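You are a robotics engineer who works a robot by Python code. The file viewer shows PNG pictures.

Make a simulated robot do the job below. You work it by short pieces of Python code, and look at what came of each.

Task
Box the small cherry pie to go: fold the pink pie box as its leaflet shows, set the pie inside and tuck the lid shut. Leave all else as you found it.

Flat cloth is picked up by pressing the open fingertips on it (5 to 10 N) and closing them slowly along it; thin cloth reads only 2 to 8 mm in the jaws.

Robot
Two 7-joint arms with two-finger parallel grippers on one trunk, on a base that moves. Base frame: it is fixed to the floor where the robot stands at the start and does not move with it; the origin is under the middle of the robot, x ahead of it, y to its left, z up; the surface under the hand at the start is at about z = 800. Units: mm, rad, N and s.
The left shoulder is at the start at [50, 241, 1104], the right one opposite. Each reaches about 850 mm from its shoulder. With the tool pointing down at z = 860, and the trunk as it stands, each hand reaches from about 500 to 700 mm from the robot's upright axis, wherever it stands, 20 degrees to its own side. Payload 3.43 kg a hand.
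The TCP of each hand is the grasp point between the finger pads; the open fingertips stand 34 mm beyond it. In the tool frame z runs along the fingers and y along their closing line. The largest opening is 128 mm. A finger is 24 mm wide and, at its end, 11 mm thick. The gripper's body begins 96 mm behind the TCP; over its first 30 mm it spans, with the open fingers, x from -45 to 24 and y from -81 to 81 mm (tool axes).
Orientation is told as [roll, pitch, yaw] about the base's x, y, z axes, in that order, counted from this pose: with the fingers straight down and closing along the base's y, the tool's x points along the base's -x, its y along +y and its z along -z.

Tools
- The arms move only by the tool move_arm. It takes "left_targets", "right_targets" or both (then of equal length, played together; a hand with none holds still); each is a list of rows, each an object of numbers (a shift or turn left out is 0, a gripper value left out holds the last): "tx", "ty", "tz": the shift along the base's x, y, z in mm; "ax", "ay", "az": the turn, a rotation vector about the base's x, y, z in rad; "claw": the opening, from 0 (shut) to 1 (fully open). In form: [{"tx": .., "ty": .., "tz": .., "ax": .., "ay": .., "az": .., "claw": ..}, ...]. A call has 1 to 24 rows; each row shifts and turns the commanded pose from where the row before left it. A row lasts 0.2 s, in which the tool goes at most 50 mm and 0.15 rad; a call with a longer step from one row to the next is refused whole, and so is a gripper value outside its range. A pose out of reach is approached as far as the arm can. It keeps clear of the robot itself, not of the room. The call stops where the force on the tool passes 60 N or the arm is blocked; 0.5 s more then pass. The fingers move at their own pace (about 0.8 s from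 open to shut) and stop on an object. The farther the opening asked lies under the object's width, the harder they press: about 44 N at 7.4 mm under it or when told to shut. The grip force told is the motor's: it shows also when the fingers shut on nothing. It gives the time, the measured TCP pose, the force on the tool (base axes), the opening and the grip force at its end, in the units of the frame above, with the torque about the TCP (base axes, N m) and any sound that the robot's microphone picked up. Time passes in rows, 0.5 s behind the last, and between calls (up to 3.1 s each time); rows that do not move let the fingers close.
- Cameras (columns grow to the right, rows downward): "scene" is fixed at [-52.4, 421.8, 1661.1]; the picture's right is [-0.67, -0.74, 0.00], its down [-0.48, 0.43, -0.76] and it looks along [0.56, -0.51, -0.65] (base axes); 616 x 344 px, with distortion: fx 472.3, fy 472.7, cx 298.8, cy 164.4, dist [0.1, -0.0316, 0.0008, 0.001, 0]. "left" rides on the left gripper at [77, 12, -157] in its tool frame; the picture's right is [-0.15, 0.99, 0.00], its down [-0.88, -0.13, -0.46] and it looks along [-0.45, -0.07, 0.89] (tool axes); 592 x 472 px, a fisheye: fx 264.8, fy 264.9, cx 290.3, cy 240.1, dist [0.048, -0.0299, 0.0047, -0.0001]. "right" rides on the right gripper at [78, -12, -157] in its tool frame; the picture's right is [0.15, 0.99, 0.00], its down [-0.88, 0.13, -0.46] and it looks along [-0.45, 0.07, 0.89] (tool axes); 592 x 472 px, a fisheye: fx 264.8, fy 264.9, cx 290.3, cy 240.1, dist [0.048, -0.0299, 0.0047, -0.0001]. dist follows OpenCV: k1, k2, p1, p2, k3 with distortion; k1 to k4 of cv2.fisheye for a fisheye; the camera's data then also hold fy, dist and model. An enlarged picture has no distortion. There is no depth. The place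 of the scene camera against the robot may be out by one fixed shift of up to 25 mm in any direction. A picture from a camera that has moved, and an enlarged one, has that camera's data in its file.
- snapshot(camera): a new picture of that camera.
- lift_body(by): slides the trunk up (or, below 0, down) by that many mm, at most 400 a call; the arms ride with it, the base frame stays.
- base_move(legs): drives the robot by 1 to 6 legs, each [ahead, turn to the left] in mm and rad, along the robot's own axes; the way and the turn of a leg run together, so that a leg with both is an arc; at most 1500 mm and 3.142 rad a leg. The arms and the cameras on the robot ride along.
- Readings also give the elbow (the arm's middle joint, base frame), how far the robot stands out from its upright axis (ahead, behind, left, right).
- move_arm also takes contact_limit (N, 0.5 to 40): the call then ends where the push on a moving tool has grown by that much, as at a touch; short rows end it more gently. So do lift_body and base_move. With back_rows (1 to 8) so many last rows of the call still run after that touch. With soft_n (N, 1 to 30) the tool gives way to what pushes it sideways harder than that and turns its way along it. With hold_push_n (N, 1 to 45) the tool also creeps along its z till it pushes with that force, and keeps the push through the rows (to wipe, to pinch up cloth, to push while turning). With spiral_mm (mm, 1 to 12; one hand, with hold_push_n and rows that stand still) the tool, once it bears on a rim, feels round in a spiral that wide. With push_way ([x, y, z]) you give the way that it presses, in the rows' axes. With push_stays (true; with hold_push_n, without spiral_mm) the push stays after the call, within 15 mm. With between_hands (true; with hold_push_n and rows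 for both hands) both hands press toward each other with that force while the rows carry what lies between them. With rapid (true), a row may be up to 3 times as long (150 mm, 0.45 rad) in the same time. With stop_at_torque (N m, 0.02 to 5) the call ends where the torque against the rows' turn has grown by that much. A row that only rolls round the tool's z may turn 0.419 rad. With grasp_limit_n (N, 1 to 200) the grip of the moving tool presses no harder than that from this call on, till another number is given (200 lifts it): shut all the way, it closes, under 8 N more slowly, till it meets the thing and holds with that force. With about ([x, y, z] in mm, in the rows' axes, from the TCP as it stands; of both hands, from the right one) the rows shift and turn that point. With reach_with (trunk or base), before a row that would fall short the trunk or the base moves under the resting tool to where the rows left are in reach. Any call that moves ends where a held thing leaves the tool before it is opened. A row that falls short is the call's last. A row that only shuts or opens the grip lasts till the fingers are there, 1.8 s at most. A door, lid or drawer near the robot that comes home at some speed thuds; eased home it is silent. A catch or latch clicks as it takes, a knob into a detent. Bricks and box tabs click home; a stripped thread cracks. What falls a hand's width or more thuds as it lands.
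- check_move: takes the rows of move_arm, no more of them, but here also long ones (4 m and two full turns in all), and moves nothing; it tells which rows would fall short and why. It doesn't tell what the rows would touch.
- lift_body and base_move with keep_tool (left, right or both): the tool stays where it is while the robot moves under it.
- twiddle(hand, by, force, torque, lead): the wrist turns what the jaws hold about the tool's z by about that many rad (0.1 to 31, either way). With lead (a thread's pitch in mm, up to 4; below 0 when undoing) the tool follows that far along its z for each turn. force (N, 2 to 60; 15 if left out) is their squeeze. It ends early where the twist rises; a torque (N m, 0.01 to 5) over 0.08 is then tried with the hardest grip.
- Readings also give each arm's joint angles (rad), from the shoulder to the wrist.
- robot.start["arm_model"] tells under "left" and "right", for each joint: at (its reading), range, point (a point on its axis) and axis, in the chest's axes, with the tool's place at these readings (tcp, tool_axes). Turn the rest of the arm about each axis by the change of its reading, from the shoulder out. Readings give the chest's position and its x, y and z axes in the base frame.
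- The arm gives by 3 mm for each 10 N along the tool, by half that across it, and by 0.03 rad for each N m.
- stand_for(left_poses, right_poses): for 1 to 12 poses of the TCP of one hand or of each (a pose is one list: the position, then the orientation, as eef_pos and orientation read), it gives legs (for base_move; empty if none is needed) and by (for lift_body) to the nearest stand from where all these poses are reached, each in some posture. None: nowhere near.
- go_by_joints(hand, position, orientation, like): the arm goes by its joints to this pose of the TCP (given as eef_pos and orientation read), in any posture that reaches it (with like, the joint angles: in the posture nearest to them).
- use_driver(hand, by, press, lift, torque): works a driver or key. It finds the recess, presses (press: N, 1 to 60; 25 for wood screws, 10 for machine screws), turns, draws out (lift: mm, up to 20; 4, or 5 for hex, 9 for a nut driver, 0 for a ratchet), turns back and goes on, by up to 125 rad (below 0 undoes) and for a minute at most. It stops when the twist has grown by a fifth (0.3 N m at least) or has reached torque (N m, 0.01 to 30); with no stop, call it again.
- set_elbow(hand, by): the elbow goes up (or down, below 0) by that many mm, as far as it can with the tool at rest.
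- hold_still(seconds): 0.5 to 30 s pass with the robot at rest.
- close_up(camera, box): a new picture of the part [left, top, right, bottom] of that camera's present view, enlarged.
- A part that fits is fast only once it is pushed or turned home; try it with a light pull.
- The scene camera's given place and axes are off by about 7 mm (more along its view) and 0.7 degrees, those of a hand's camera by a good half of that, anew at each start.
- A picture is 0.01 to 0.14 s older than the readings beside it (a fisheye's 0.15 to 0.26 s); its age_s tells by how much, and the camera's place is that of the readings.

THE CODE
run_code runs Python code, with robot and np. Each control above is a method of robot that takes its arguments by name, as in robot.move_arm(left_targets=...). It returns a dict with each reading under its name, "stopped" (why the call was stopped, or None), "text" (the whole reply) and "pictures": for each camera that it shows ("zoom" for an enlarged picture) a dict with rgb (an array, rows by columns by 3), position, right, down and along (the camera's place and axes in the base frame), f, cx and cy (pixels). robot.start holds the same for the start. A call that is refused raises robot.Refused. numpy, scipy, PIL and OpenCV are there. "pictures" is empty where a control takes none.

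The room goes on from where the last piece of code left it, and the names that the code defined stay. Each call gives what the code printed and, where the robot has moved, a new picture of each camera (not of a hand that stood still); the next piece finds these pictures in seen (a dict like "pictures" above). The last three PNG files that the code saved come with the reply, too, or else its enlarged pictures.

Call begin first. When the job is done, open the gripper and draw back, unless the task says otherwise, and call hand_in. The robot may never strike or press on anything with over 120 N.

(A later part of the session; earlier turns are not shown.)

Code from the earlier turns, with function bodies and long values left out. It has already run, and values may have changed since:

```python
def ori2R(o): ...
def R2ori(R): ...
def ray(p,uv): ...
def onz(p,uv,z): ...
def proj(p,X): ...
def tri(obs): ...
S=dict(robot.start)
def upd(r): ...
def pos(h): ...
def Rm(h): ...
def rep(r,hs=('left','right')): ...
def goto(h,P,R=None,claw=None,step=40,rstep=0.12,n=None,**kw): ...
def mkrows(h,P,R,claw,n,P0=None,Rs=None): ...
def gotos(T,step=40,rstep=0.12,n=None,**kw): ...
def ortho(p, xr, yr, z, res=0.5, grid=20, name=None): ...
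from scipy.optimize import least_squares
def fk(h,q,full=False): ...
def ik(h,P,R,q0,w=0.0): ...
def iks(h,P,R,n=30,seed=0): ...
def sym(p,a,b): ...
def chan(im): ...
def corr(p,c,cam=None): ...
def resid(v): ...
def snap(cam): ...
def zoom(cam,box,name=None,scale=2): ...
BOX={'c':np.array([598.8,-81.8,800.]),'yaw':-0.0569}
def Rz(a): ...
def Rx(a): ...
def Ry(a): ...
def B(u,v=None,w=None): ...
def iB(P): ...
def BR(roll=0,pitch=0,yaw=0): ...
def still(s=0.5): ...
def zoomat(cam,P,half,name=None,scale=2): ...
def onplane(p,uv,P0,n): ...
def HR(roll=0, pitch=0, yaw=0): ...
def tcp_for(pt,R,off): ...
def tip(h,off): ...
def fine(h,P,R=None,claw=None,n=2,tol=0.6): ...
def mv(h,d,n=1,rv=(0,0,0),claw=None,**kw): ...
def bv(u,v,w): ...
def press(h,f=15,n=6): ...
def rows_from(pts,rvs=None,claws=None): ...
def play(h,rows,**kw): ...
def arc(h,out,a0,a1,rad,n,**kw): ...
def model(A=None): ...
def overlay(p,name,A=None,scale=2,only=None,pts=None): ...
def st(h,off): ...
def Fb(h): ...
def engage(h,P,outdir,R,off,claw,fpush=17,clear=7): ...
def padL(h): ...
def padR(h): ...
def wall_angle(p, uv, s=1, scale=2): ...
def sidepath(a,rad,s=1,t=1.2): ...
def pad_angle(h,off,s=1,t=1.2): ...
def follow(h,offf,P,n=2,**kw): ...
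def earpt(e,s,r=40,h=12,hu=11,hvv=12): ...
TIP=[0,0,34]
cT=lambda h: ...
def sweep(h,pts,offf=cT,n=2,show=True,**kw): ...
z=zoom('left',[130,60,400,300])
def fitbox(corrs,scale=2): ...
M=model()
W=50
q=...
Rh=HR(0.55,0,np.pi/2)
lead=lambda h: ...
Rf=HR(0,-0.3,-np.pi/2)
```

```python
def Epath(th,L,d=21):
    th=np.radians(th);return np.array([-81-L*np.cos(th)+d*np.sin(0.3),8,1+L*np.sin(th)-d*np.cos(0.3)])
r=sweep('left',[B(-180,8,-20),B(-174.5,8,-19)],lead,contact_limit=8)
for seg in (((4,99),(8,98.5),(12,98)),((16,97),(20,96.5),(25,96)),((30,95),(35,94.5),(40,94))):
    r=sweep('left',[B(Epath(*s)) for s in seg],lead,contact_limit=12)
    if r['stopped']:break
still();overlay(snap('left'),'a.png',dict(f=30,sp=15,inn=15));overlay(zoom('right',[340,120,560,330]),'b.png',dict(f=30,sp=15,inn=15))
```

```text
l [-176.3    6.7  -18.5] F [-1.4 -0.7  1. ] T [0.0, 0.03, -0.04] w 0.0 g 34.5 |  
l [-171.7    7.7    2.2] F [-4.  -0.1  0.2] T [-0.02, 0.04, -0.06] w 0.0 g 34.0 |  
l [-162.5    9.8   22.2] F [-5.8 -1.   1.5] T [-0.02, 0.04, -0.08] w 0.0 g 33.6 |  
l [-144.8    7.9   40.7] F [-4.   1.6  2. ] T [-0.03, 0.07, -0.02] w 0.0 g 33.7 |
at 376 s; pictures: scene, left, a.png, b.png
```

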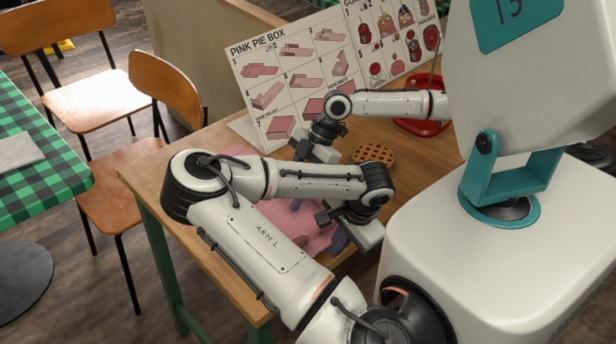

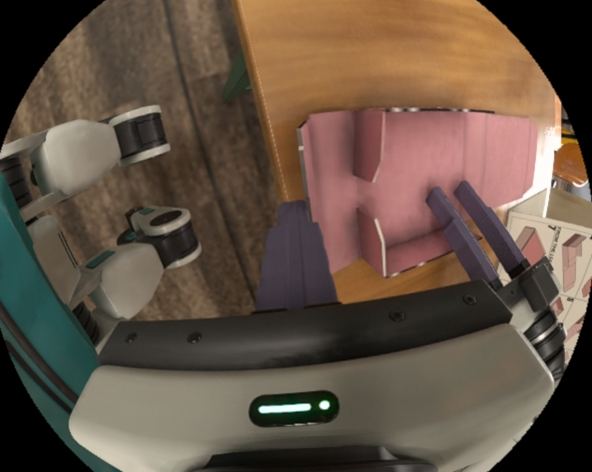

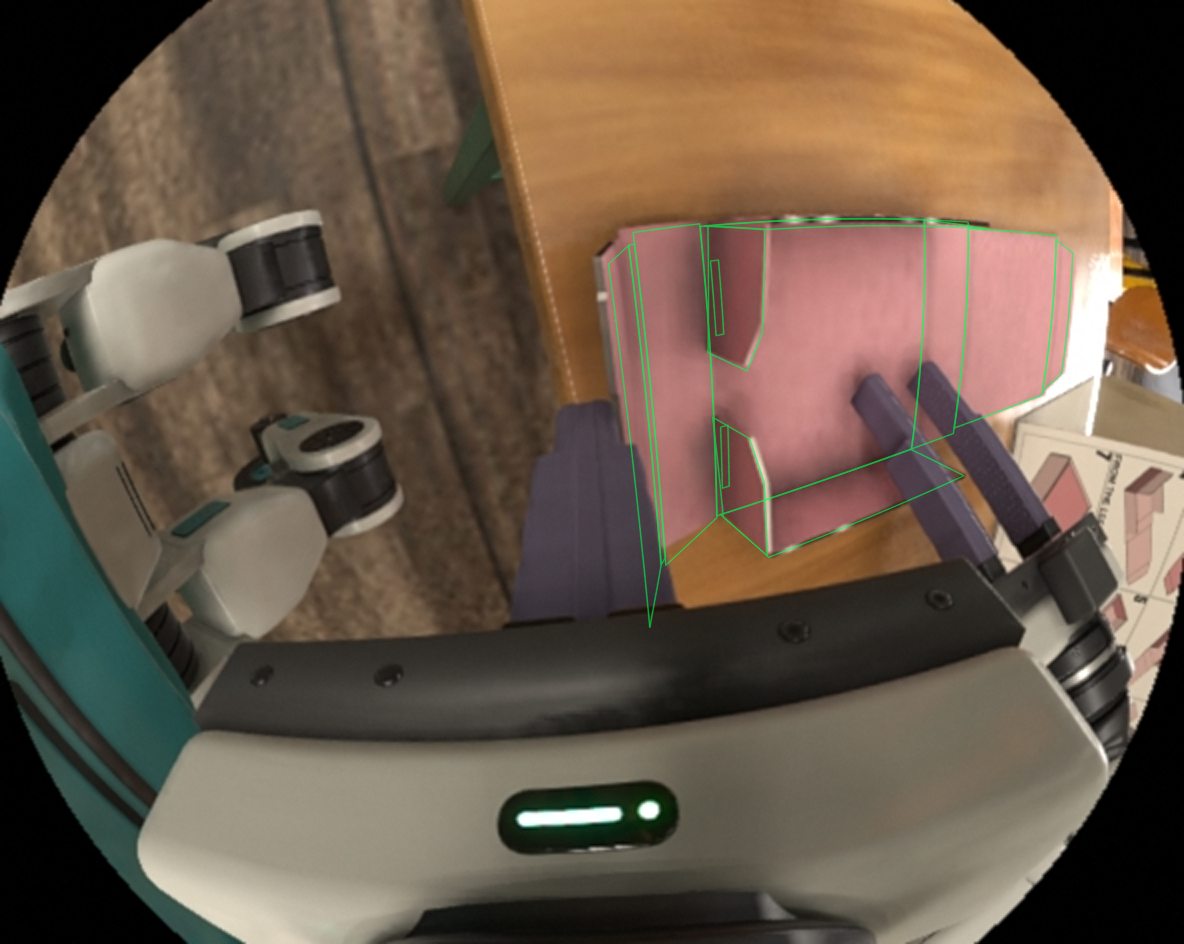

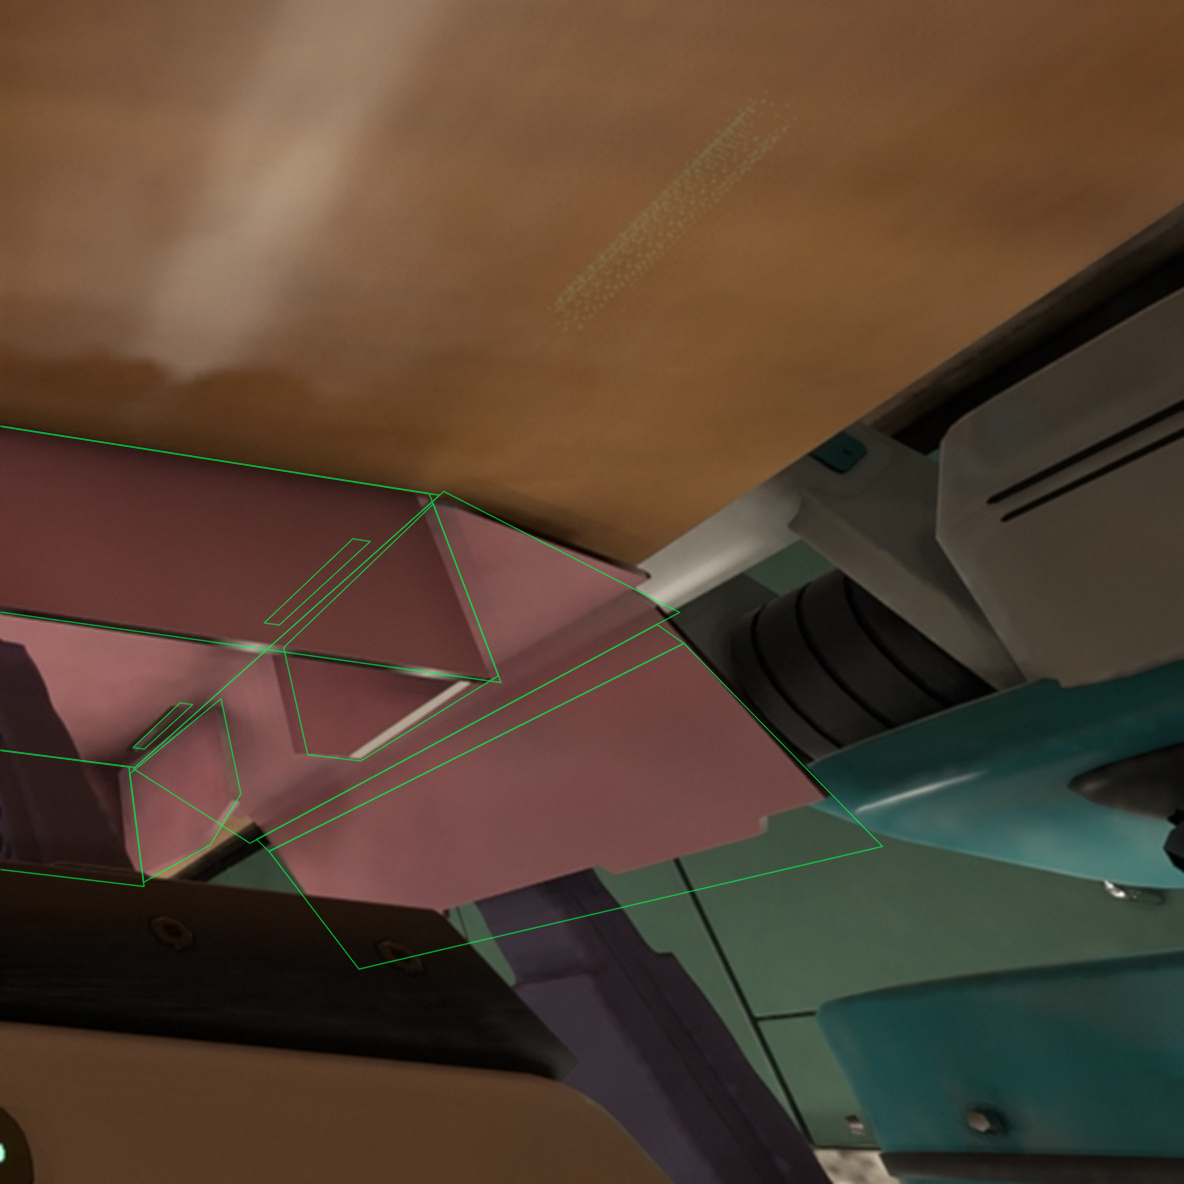

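```python
def Cp(th,r,v=8): th=np.radians(th);return B(-81-r*np.cos(th),v,1+r*np.sin(th))
for seg in (((38,75),(44,75),(50,75)),((57,75),(64,75),(71,75)),((78,75),(85,75),(92,75)),((96,75),(100,76))):
    r=sweep('left',[Cp(*s) for s in seg],lead,contact_limit=12)
    if r['stopped']:break
still();st('right',[12,0,34]);A=dict(f=88,sp=15,inn=15)
overlay(zoom('left',[200,90,460,330]),'a.png',A);overlay(zoom('right',[340,120,560,330]),'b.png',A);overlay(zoom('scene',[250,170,380,280]),'c.png',A)
```

```text
l [-131.7    8.    57.5] F [-3.2  0.9  0.3] T [0.04, 0.12, 0.04] w 0.0 g 33.7 |  
l [-104.6    6.2   75. ] F [-2.3  0.5  1.9] T [0.03, 0.0, 0.0] w 0.0 g 33.9 |  
l [-76.2   7.5  75.6] F [-1.1 -1.9  4.5] T [-0.08, -0.03, 0.0] w 0.0 g 34.3 |  
l [-68.7   8.4  76.4] F [-1.7 -2.5  2.6] T [-0.07, 0.05, -0.07] w 0.0 g 34.4 |  
r [ 41.7 -27.3   2.3] F [-0.2 -2.1 24.1] T [0.14, 0.3, 0.0] w 40.6 g 0.5 |
at 383 s; pictures: scene, left, a.png, b.png, c.png
```

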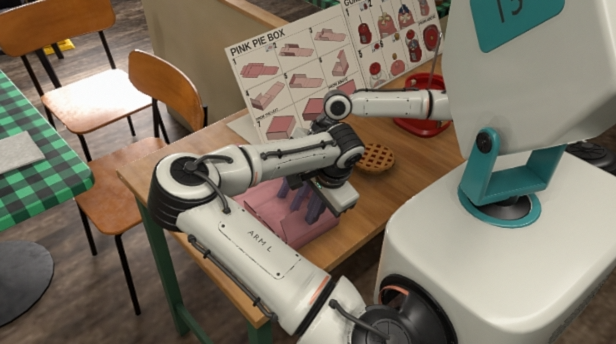

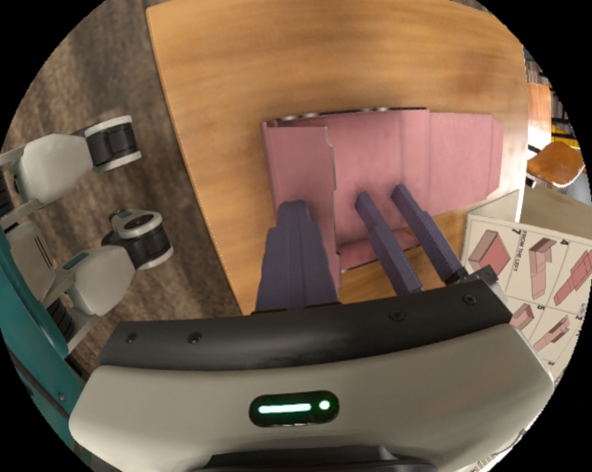

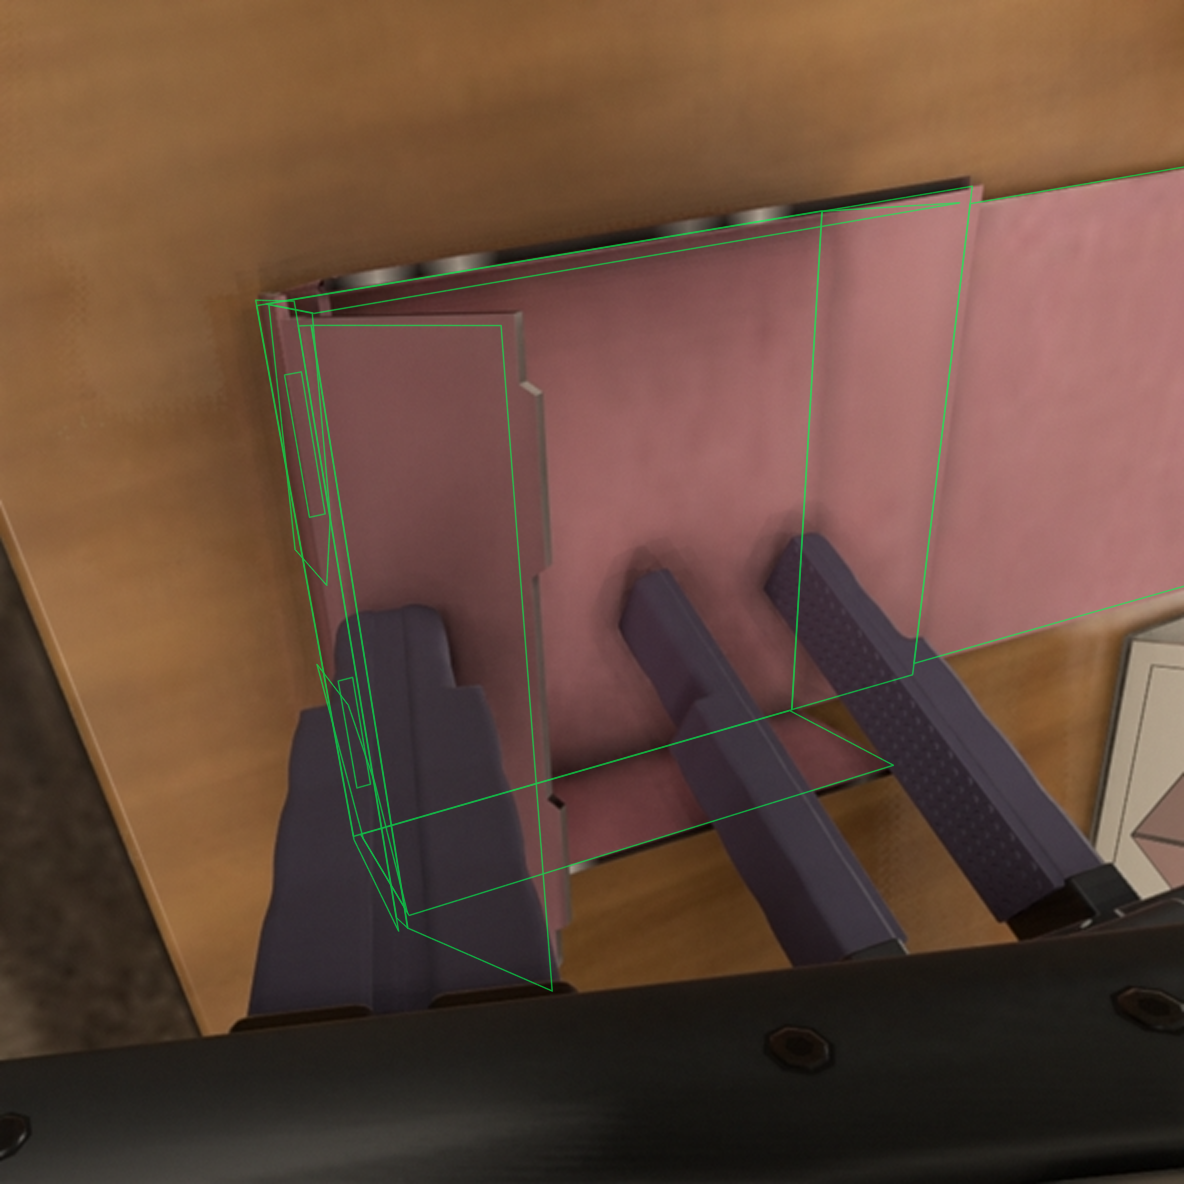

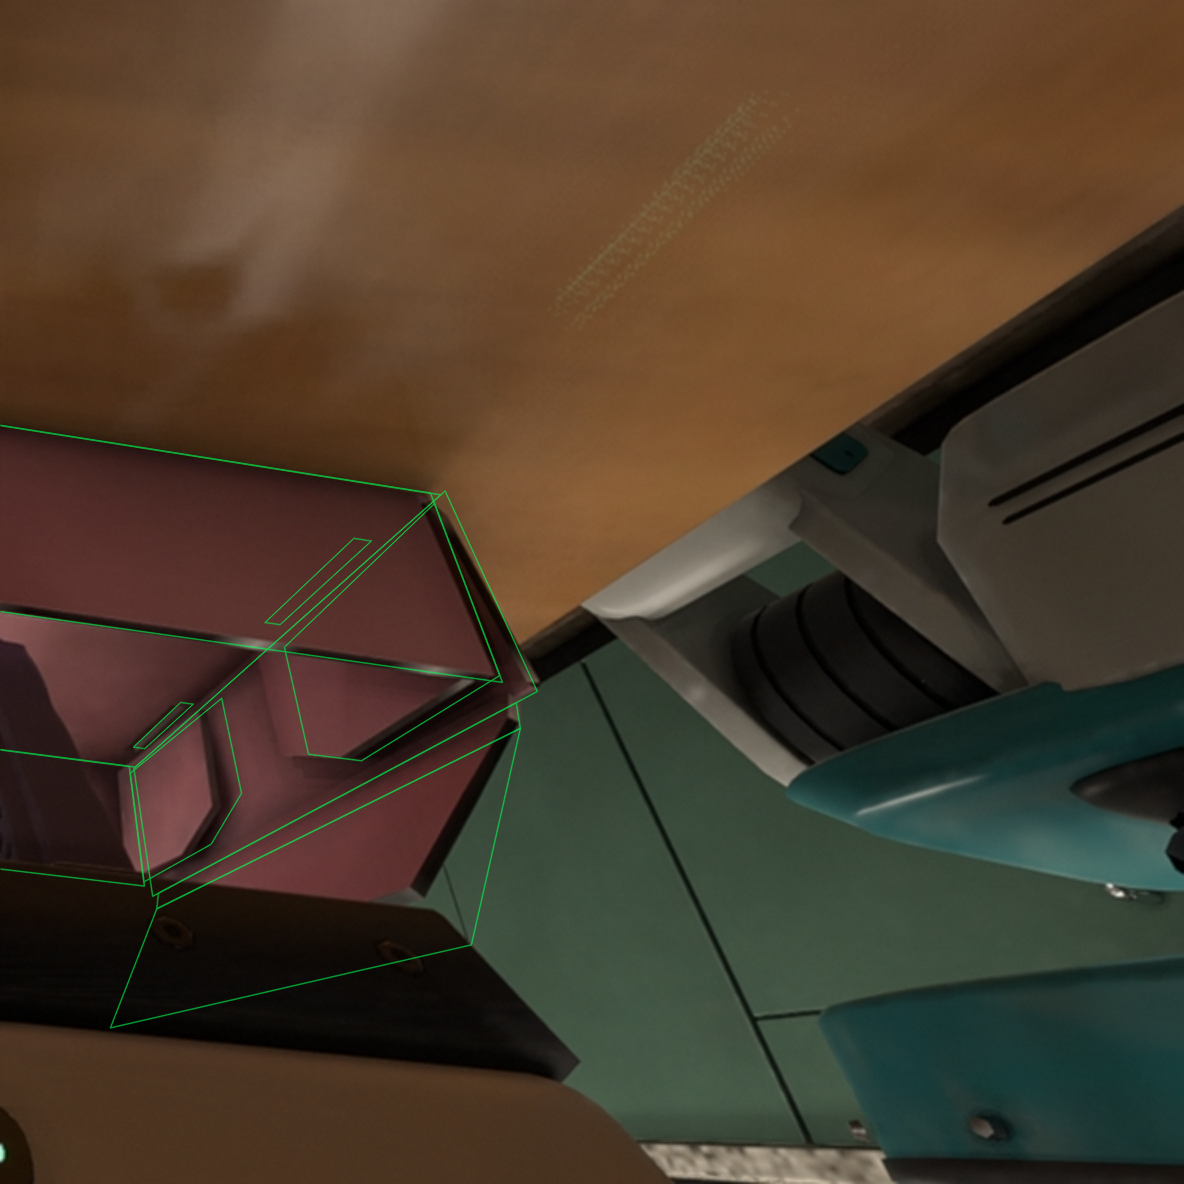

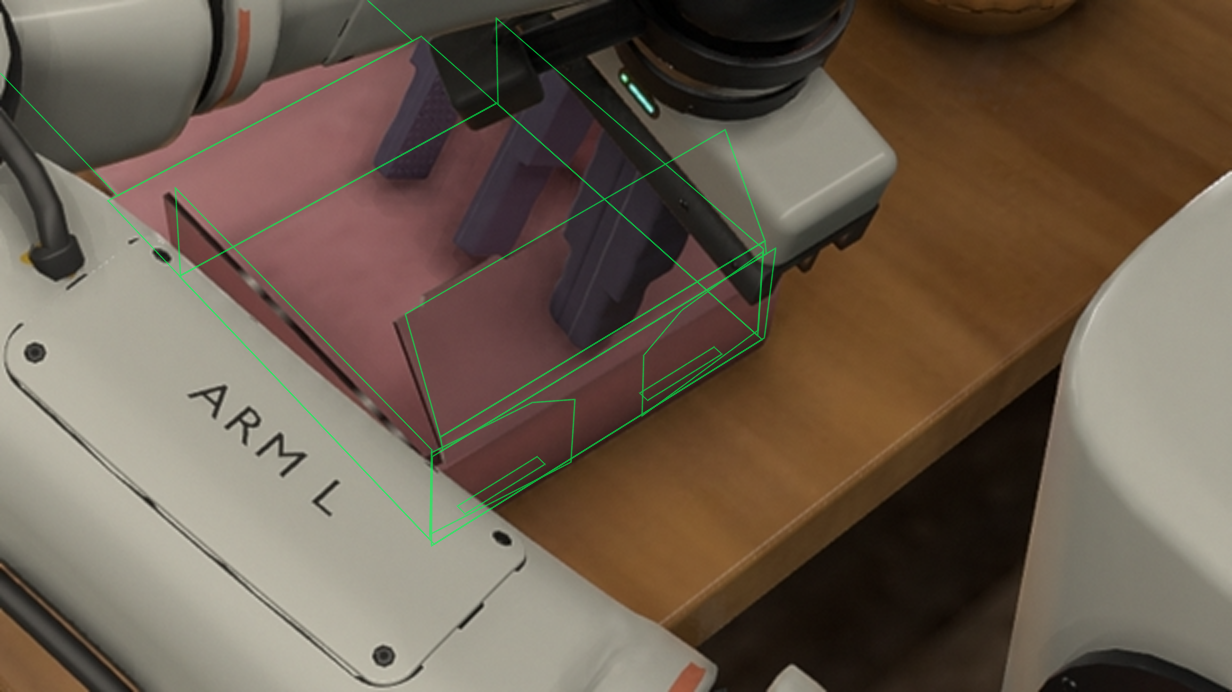

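```python
BOX['c']=B(1.0,1.5,0)
r=sweep('left',[Cp(*s) for s in ((85,76),(70,77),(55,80))]+[B(-140,8,55),B(-138,8,40)],lead,contact_limit=12)
still();overlay(zoom('left',[200,90,460,330]),'a.png',dict(f=50,sp=0,inn=0))
r=sweep('left',[B(-120,8,40),B(-100,8,42),B(-90,8,42)],lead,n=3,contact_limit=12)
for i in range(6):
    r=mv('left',bv(2.5,0,0),2);still();st('left',lead('left'))
    if Fb('left')[0]<-7:break
A=dict(f=90,sp=0,inn=0,eL=90,eR=90)
overlay(zoom('left',[200,90,460,330]),'b.png',A);overlay(zoom('right',[340,120,560,330]),'c.png',A)
```

```text
l [-137.4    8.6   36.4] F [-0.3  0.2  1. ] T [0.01, -0.03, 0.02] w 0.0 g 34.2 |  
l [-92.1   8.2  42.9] F [-3.2 -1.   1.5] T [-0.01, 0.04, -0.01] w 0.0 g 34.2 |  
l [-88.2   8.2  43.8] F [-1.8 -1.   0. ] T [-0.02, 0.07, 0.01] w 0.0 g 34.0 |  
l [-85.9   8.3  43. ] F [-1.8 -1.1  1. ] T [-0.02, 0.02, -0.04] w 0.0 g 33.6 |  
l [-82.9   9.2  43.5] F [-2.   1.1  0.9] T [0.02, 0.01, 0.0] w 0.0 g 34.1 |  
l [-81.7   8.8  43.4] F [-2.1  1.2  1.1] T [0.01, 0.08, 0.02] w 0.0 g 34.1 |  
l [-80.6   9.1  43.4] F [-6.2  0.7  3. ] T [0.02, 0.15, 0.02] w 0.0 g 33.6 |  
l [-79.6   8.4  43.4] F [-9.1  2.8  3.9] T [0.05, 0.22, 0.03] w 0.0 g 33.8 |
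at 397 s; pictures: scene, left, a.png, b.png, c.png
```

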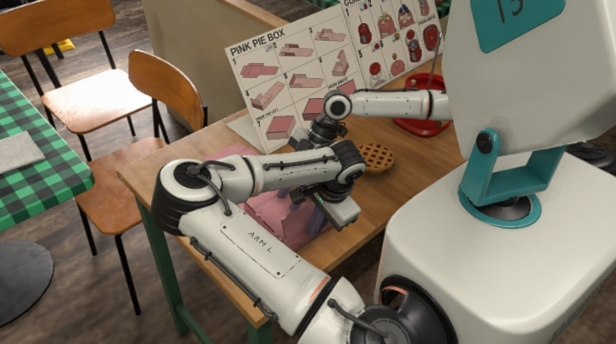

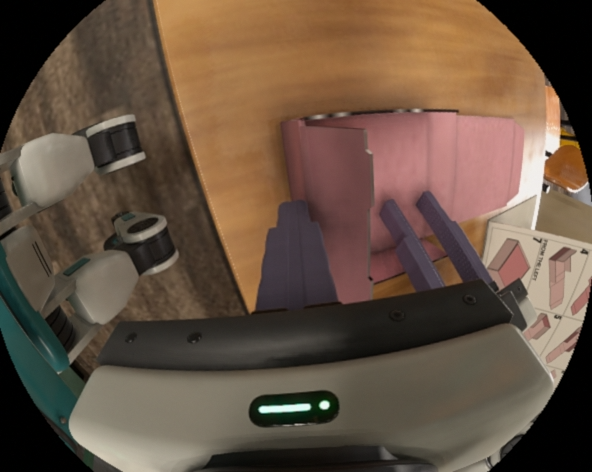

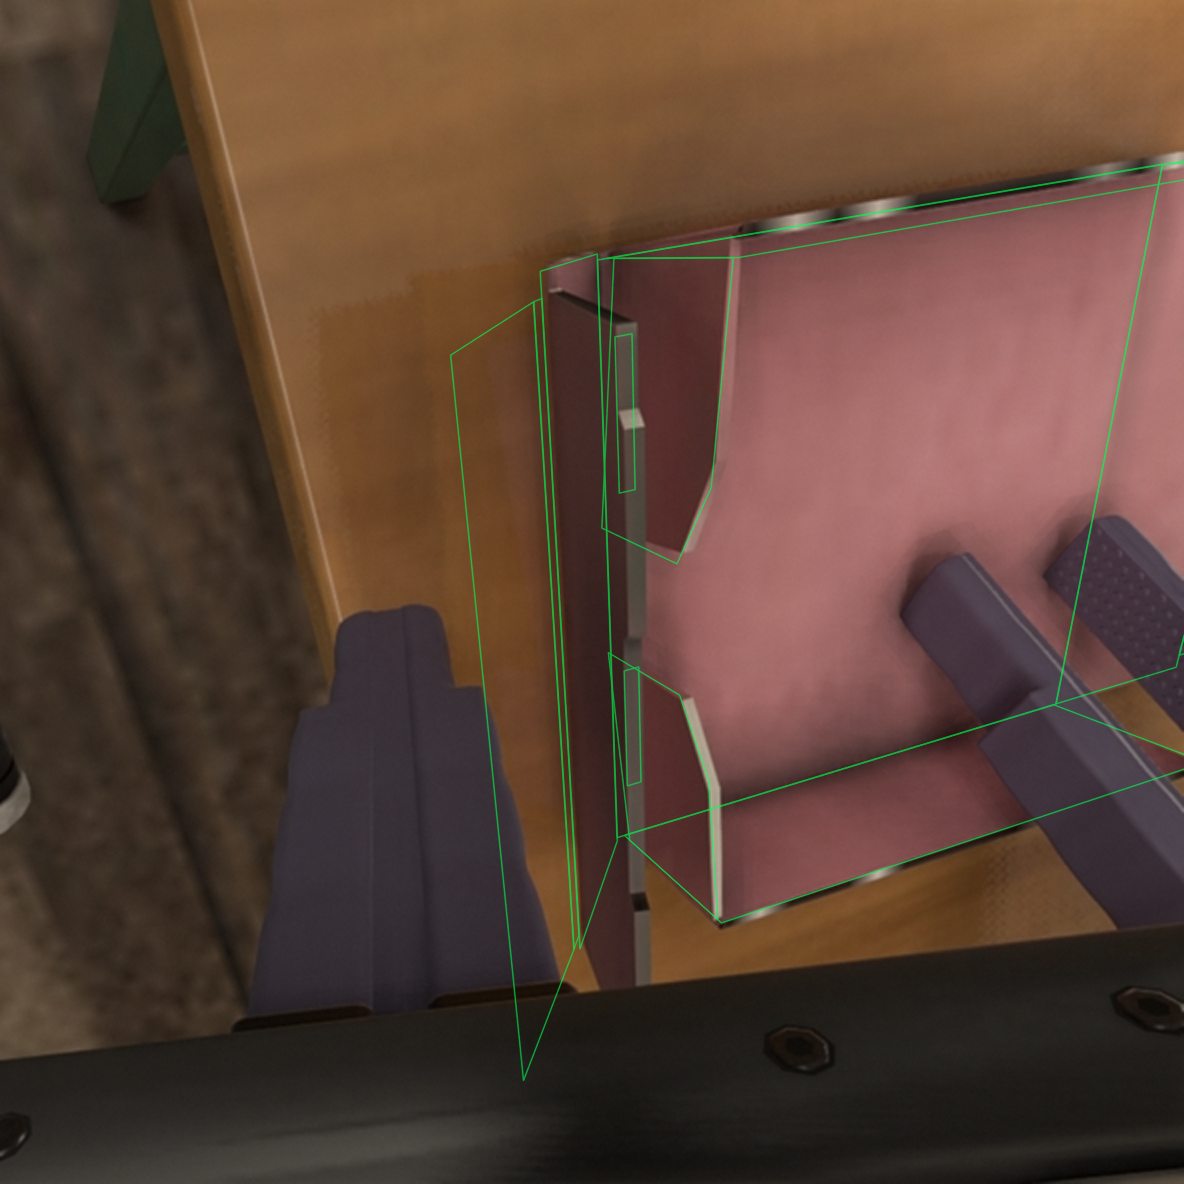

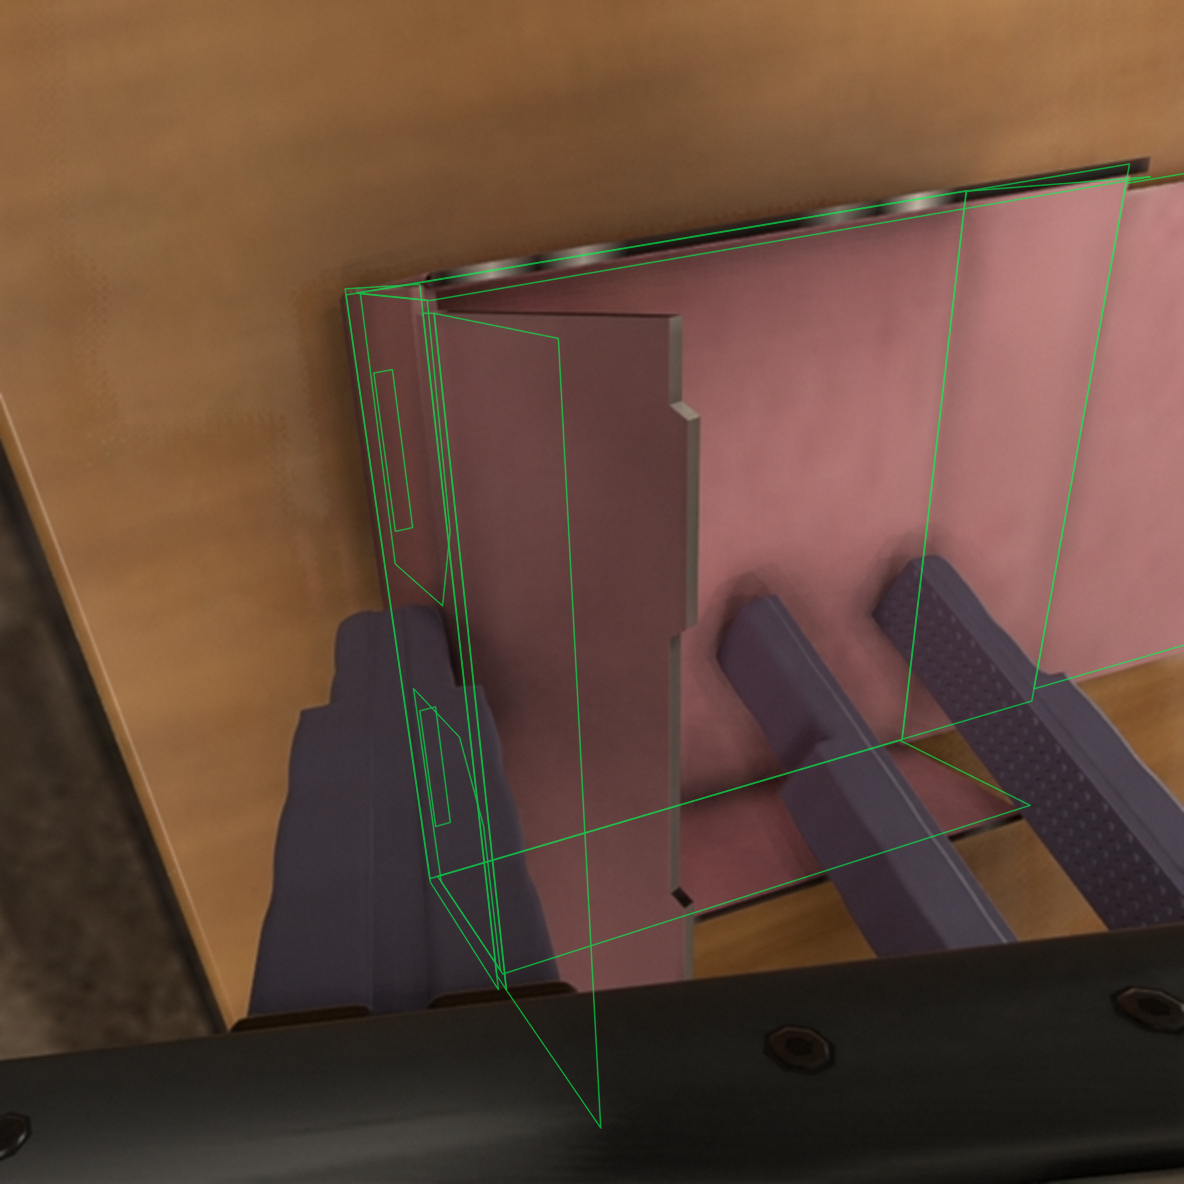

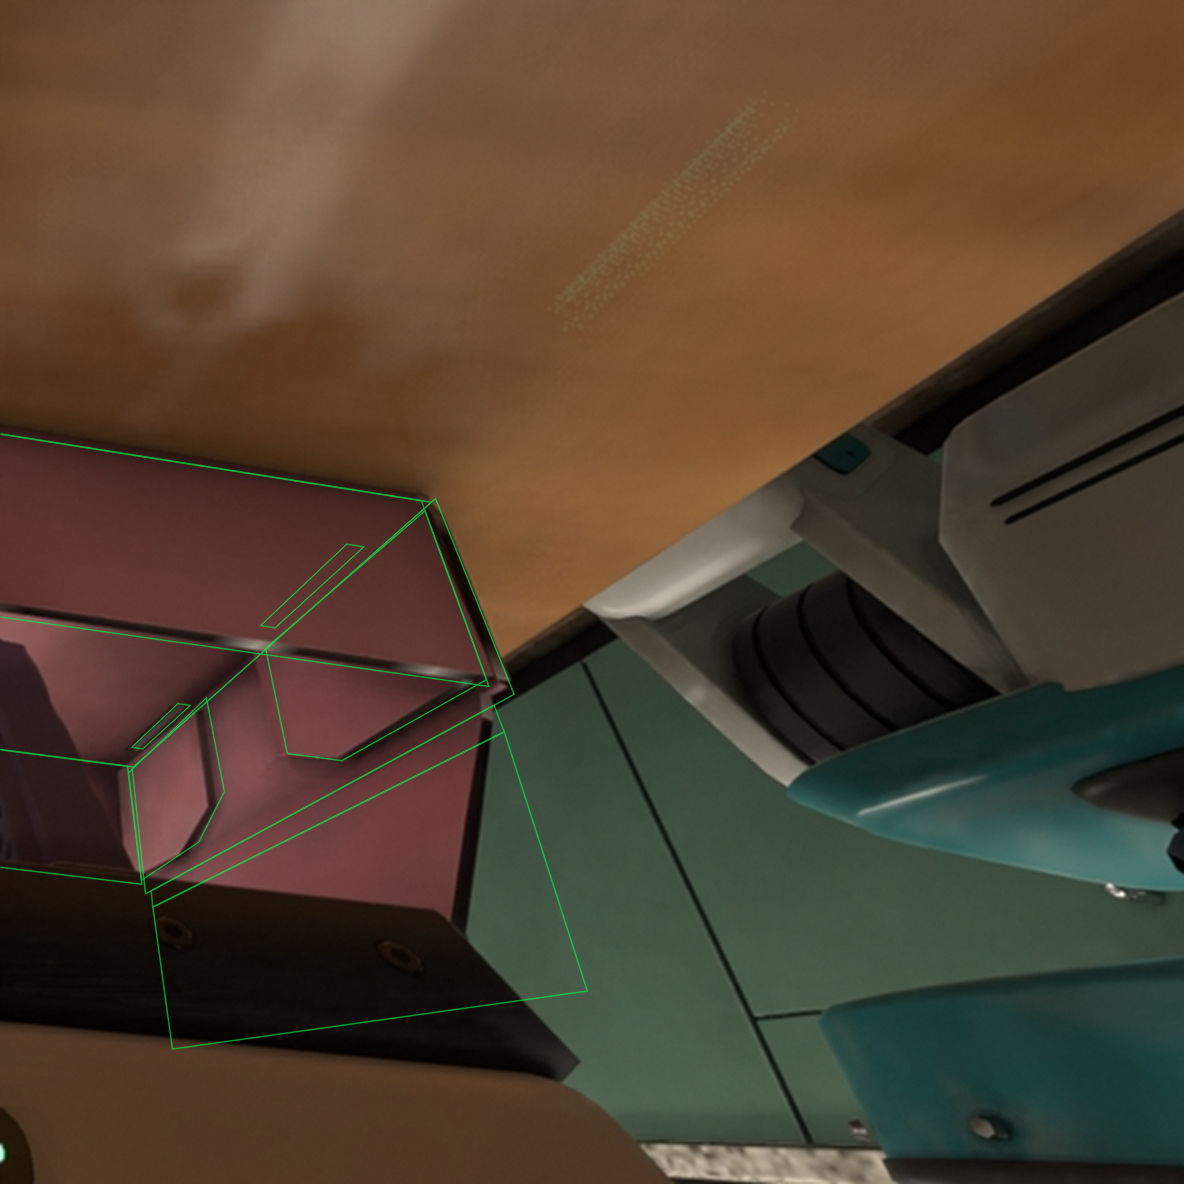

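```python
r=sweep('left',[B(-100,8,43),B(-135,8,43),B(-137,8,72)],lead,n=3)
W=42.
r=goto('left',tcp_for(B(-137,8,72),Rf,[0,W/2+11,34]),Rf,W/128,n=4);still();st('left',lead('left'))
def innerpt(b,r,t=1.0):
    b=np.radians(b);H=np.array([-81+5.8*np.sin(b/2),51.2+5.8*np.cos(b/2)])
    return H+r*np.array([np.sin(b),np.cos(b)])+t*np.array([-np.cos(b),np.sin(b)])
r=sweep('left',[Cp(*s) for s in ((58,86),(68,86),(78,86),(88,86),(98,86))],lead,contact_limit=12)
pts=[]
for b in (35,45,55,65):
    p=innerpt(b,35,0);pts.append(B(p[0],8,p[1]))
r=sweep('left',pts,lead,contact_limit=12)
pts=[]
for b in (75,83,90):
    p=innerpt(b,32);pts.append(B(p[0],8,p[1]))
r=sweep('left',pts,padL,contact_limit=12);still();st('left',padR('left'))
A=dict(f=90,sp=45,inn=45,eL=90,eR=90)
overlay(zoom('left',[170,90,430,330]),'a.png',A);overlay(zoom('right',[340,120,560,330]),'b.png',A);overlay(zoom('scene',[250,170,380,280]),'c.png',A)
```

```text
l [-134.3    7.6   71. ] F [ 0.7  1.  -0.4] T [0.01, -0.01, 0.04] w 0.0 g 34.2 |  
l [-136.4    7.1   71.6] F [-0.3  0.8  1.1] T [0.0, 0.01, 0.0] w 42.1 g 0.2 |  
l [-67.2   9.6  86.9] F [ 0.1 -0.9 -0.2] T [0.0, 0.03, 0.0] w 42.0 g 0.0 |  
l [-45.9   6.9  72.9] F [-0.6  0.6  3.5] T [-0.01, -0.12, -0.03] w 41.8 g 0.4 |  
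l [-46.8   7.7  57. ] F [-1.6 -0.5  3.1] T [0.02, -0.08, -0.02] w 42.3 g 0.0 |  
l [-87.2   7.8  44.4] F [-2.  -0.6  3.5] T [0.0, -0.07, 0.02] w 42.3 g 0.2 |
at 408 s; pictures: scene, left, a.png, b.png, c.png
```

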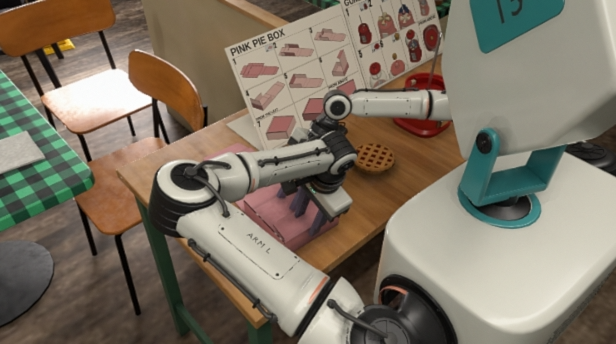

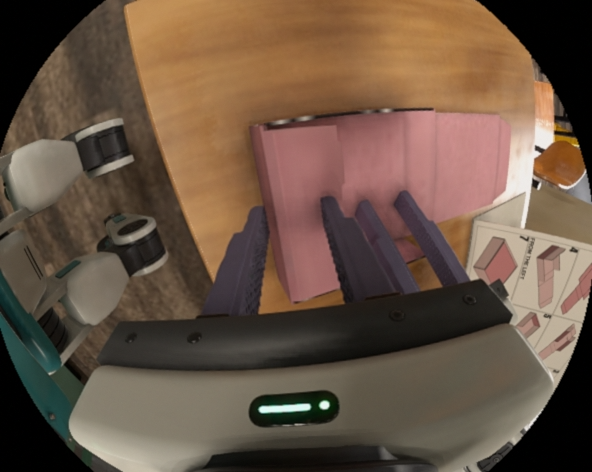

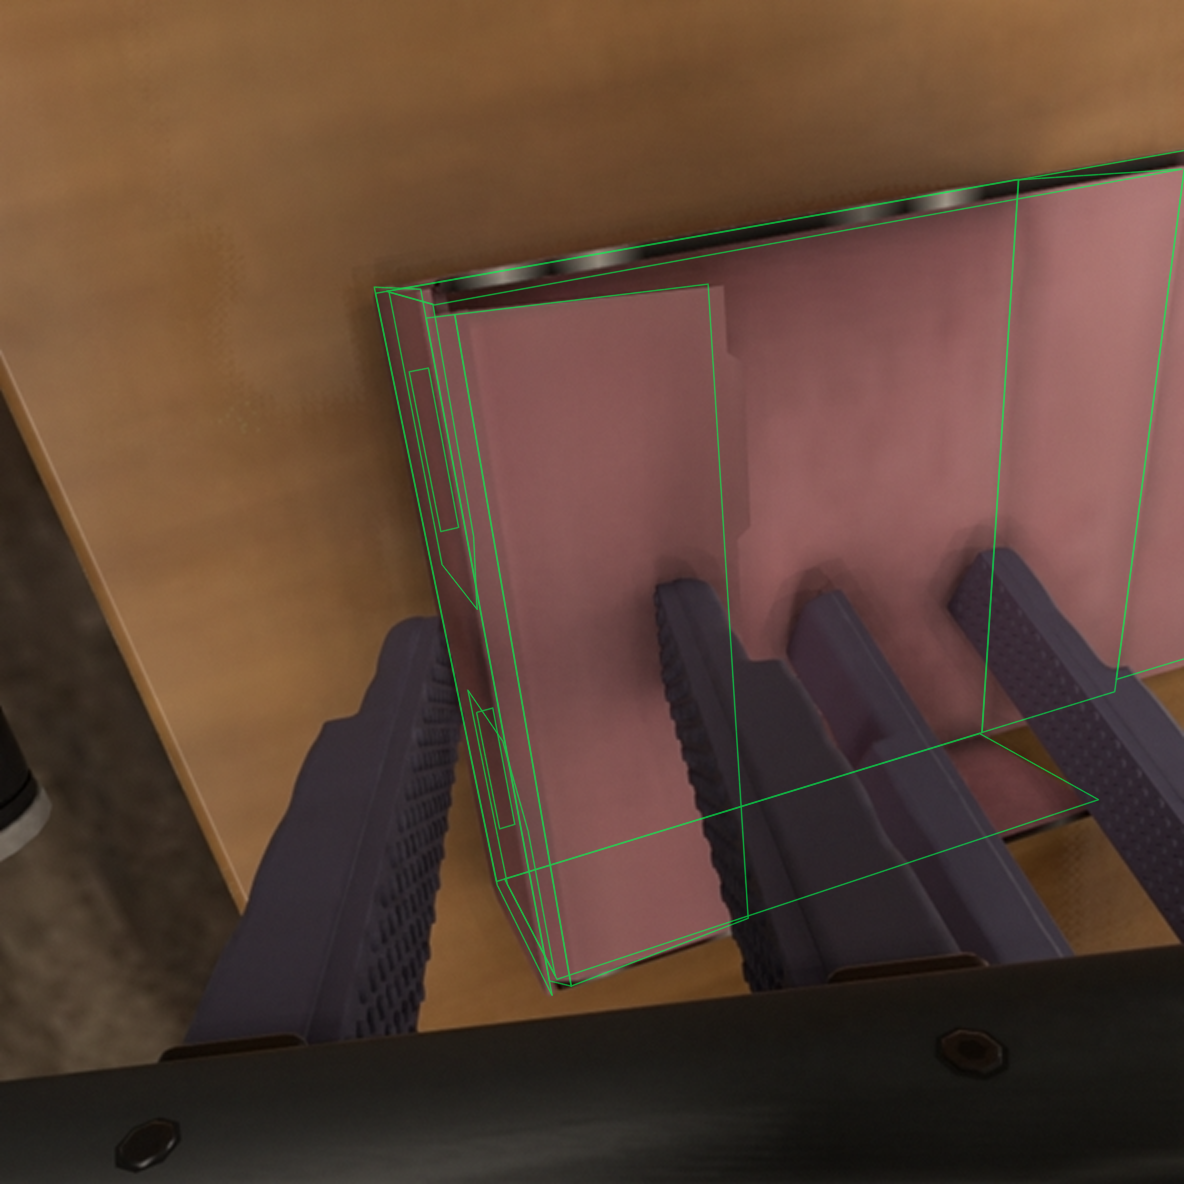

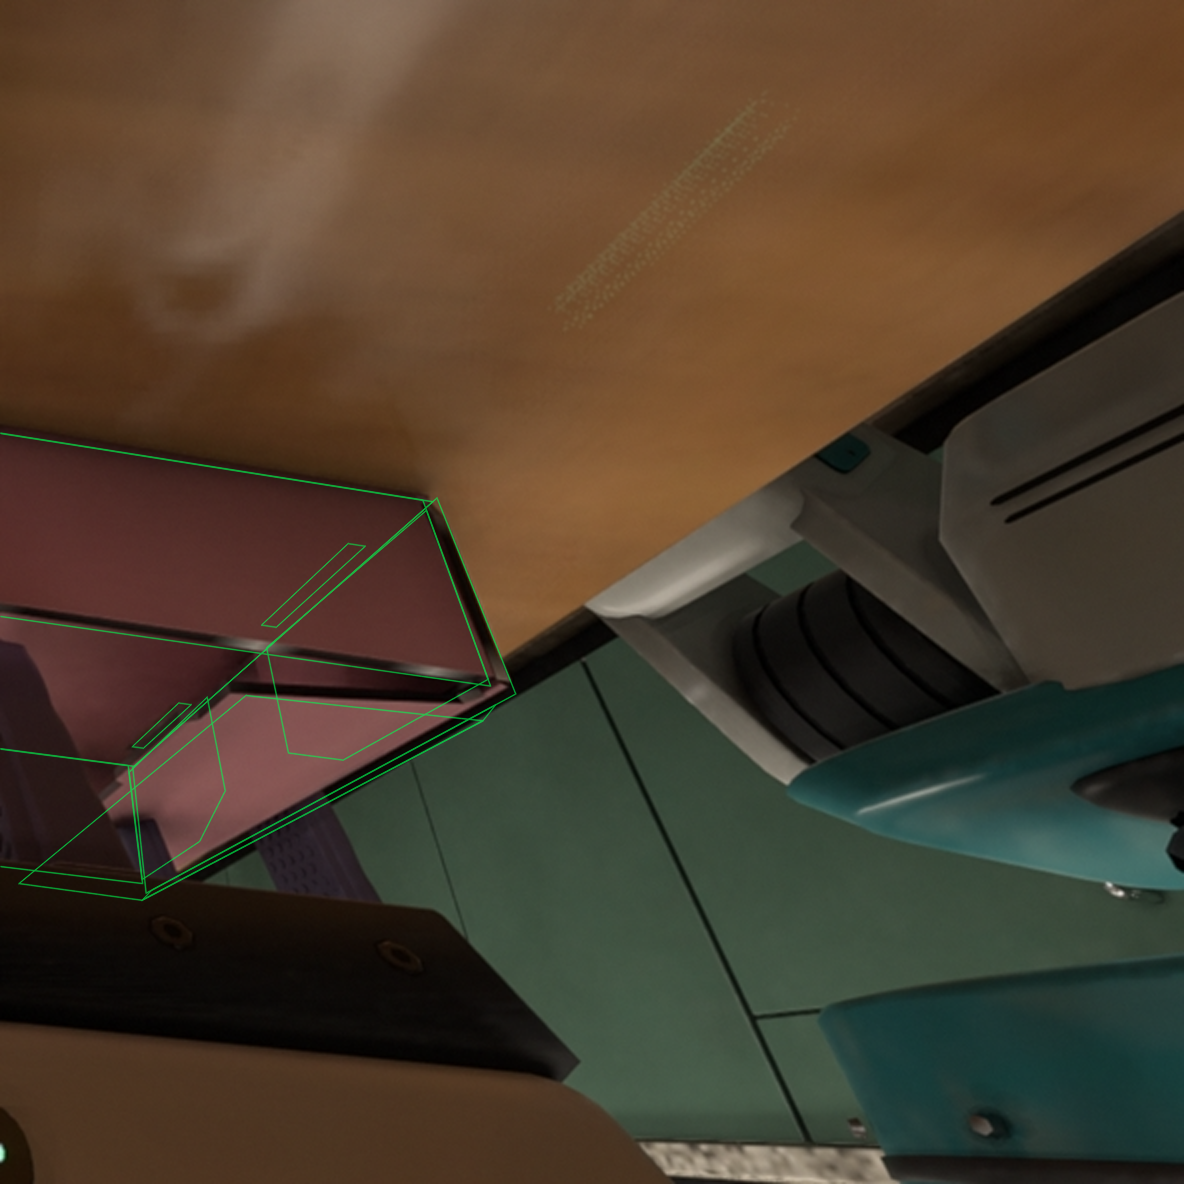

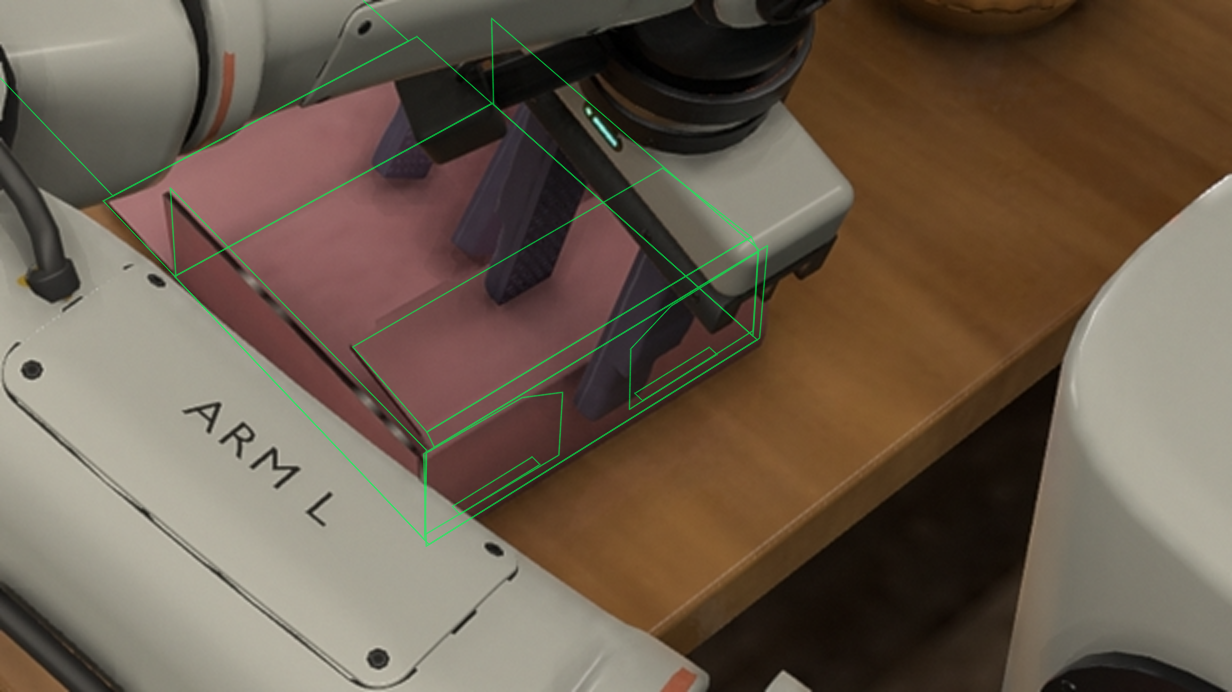

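```python
def straddle(u0,h1,t,W,n=3,v=8,**kw):
    R=HR(0,-t,-np.pi/2);c0=B(u0,v,h1-W*np.sin(t))
    r=goto('left',tcp_for(c0,R,[0,-W/2,34]),R,W/128,n=n,**kw);still()
    print('c1',iB(tip('left',padL('left'))).round(1),end=' ');st('left',padR('left'));return r
for (h1,t,W) in ((49,0.2,38.5),(41,0.1,35),(33,0.03,31.5),(27,0.0,27)):
    r=straddle(-82.5,h1,t,W,contact_limit=15)
    if r['stopped']:break
st('right',[12,0,34])
A=dict(f=90,sp=80,inn=63,eL=90,eR=90)
overlay(zoom('left',[170,90,430,330]),'a.png',A);overlay(zoom('right',[340,120,560,330]),'b.png',A);overlay(zoom('scene',[250,170,380,280]),'c.png',A)
```

```text
c1 [-44.3   9.2  47.7] l [-82.4   9.3  39.8] F [-0.9  0.6  3.5] T [0.01, -0.02, 0.01] w 38.9 g 0.0 |  
c1 [-48.5   8.   40.7] l [-83.1   7.7  37.4] F [-1.1  0.9  3.4] T [0.05, -0.02, 0.04] w 34.8 g 0.0 |  
c1 [-50.    7.7  34.9] l [-81.9   7.9  34.1] F [-0.3  0.4  4.7] T [-0.03, 0.01, -0.01] w 31.9 g 0.2 |  
c1 [-55.    7.9  26.6] l [-82.5   8.   26.4] F [0.1 0.8 4.7] T [-0.02, -0.08, -0.02] w 27.5 g 2.0 |  
r [ 42.2 -29.4   2.1] F [-0.8 -2.2 25.4] T [0.19, 0.29, 0.03] w 40.6 g 0.4 |
at 416 s; pictures: scene, left, a.png, b.png, c.png
```

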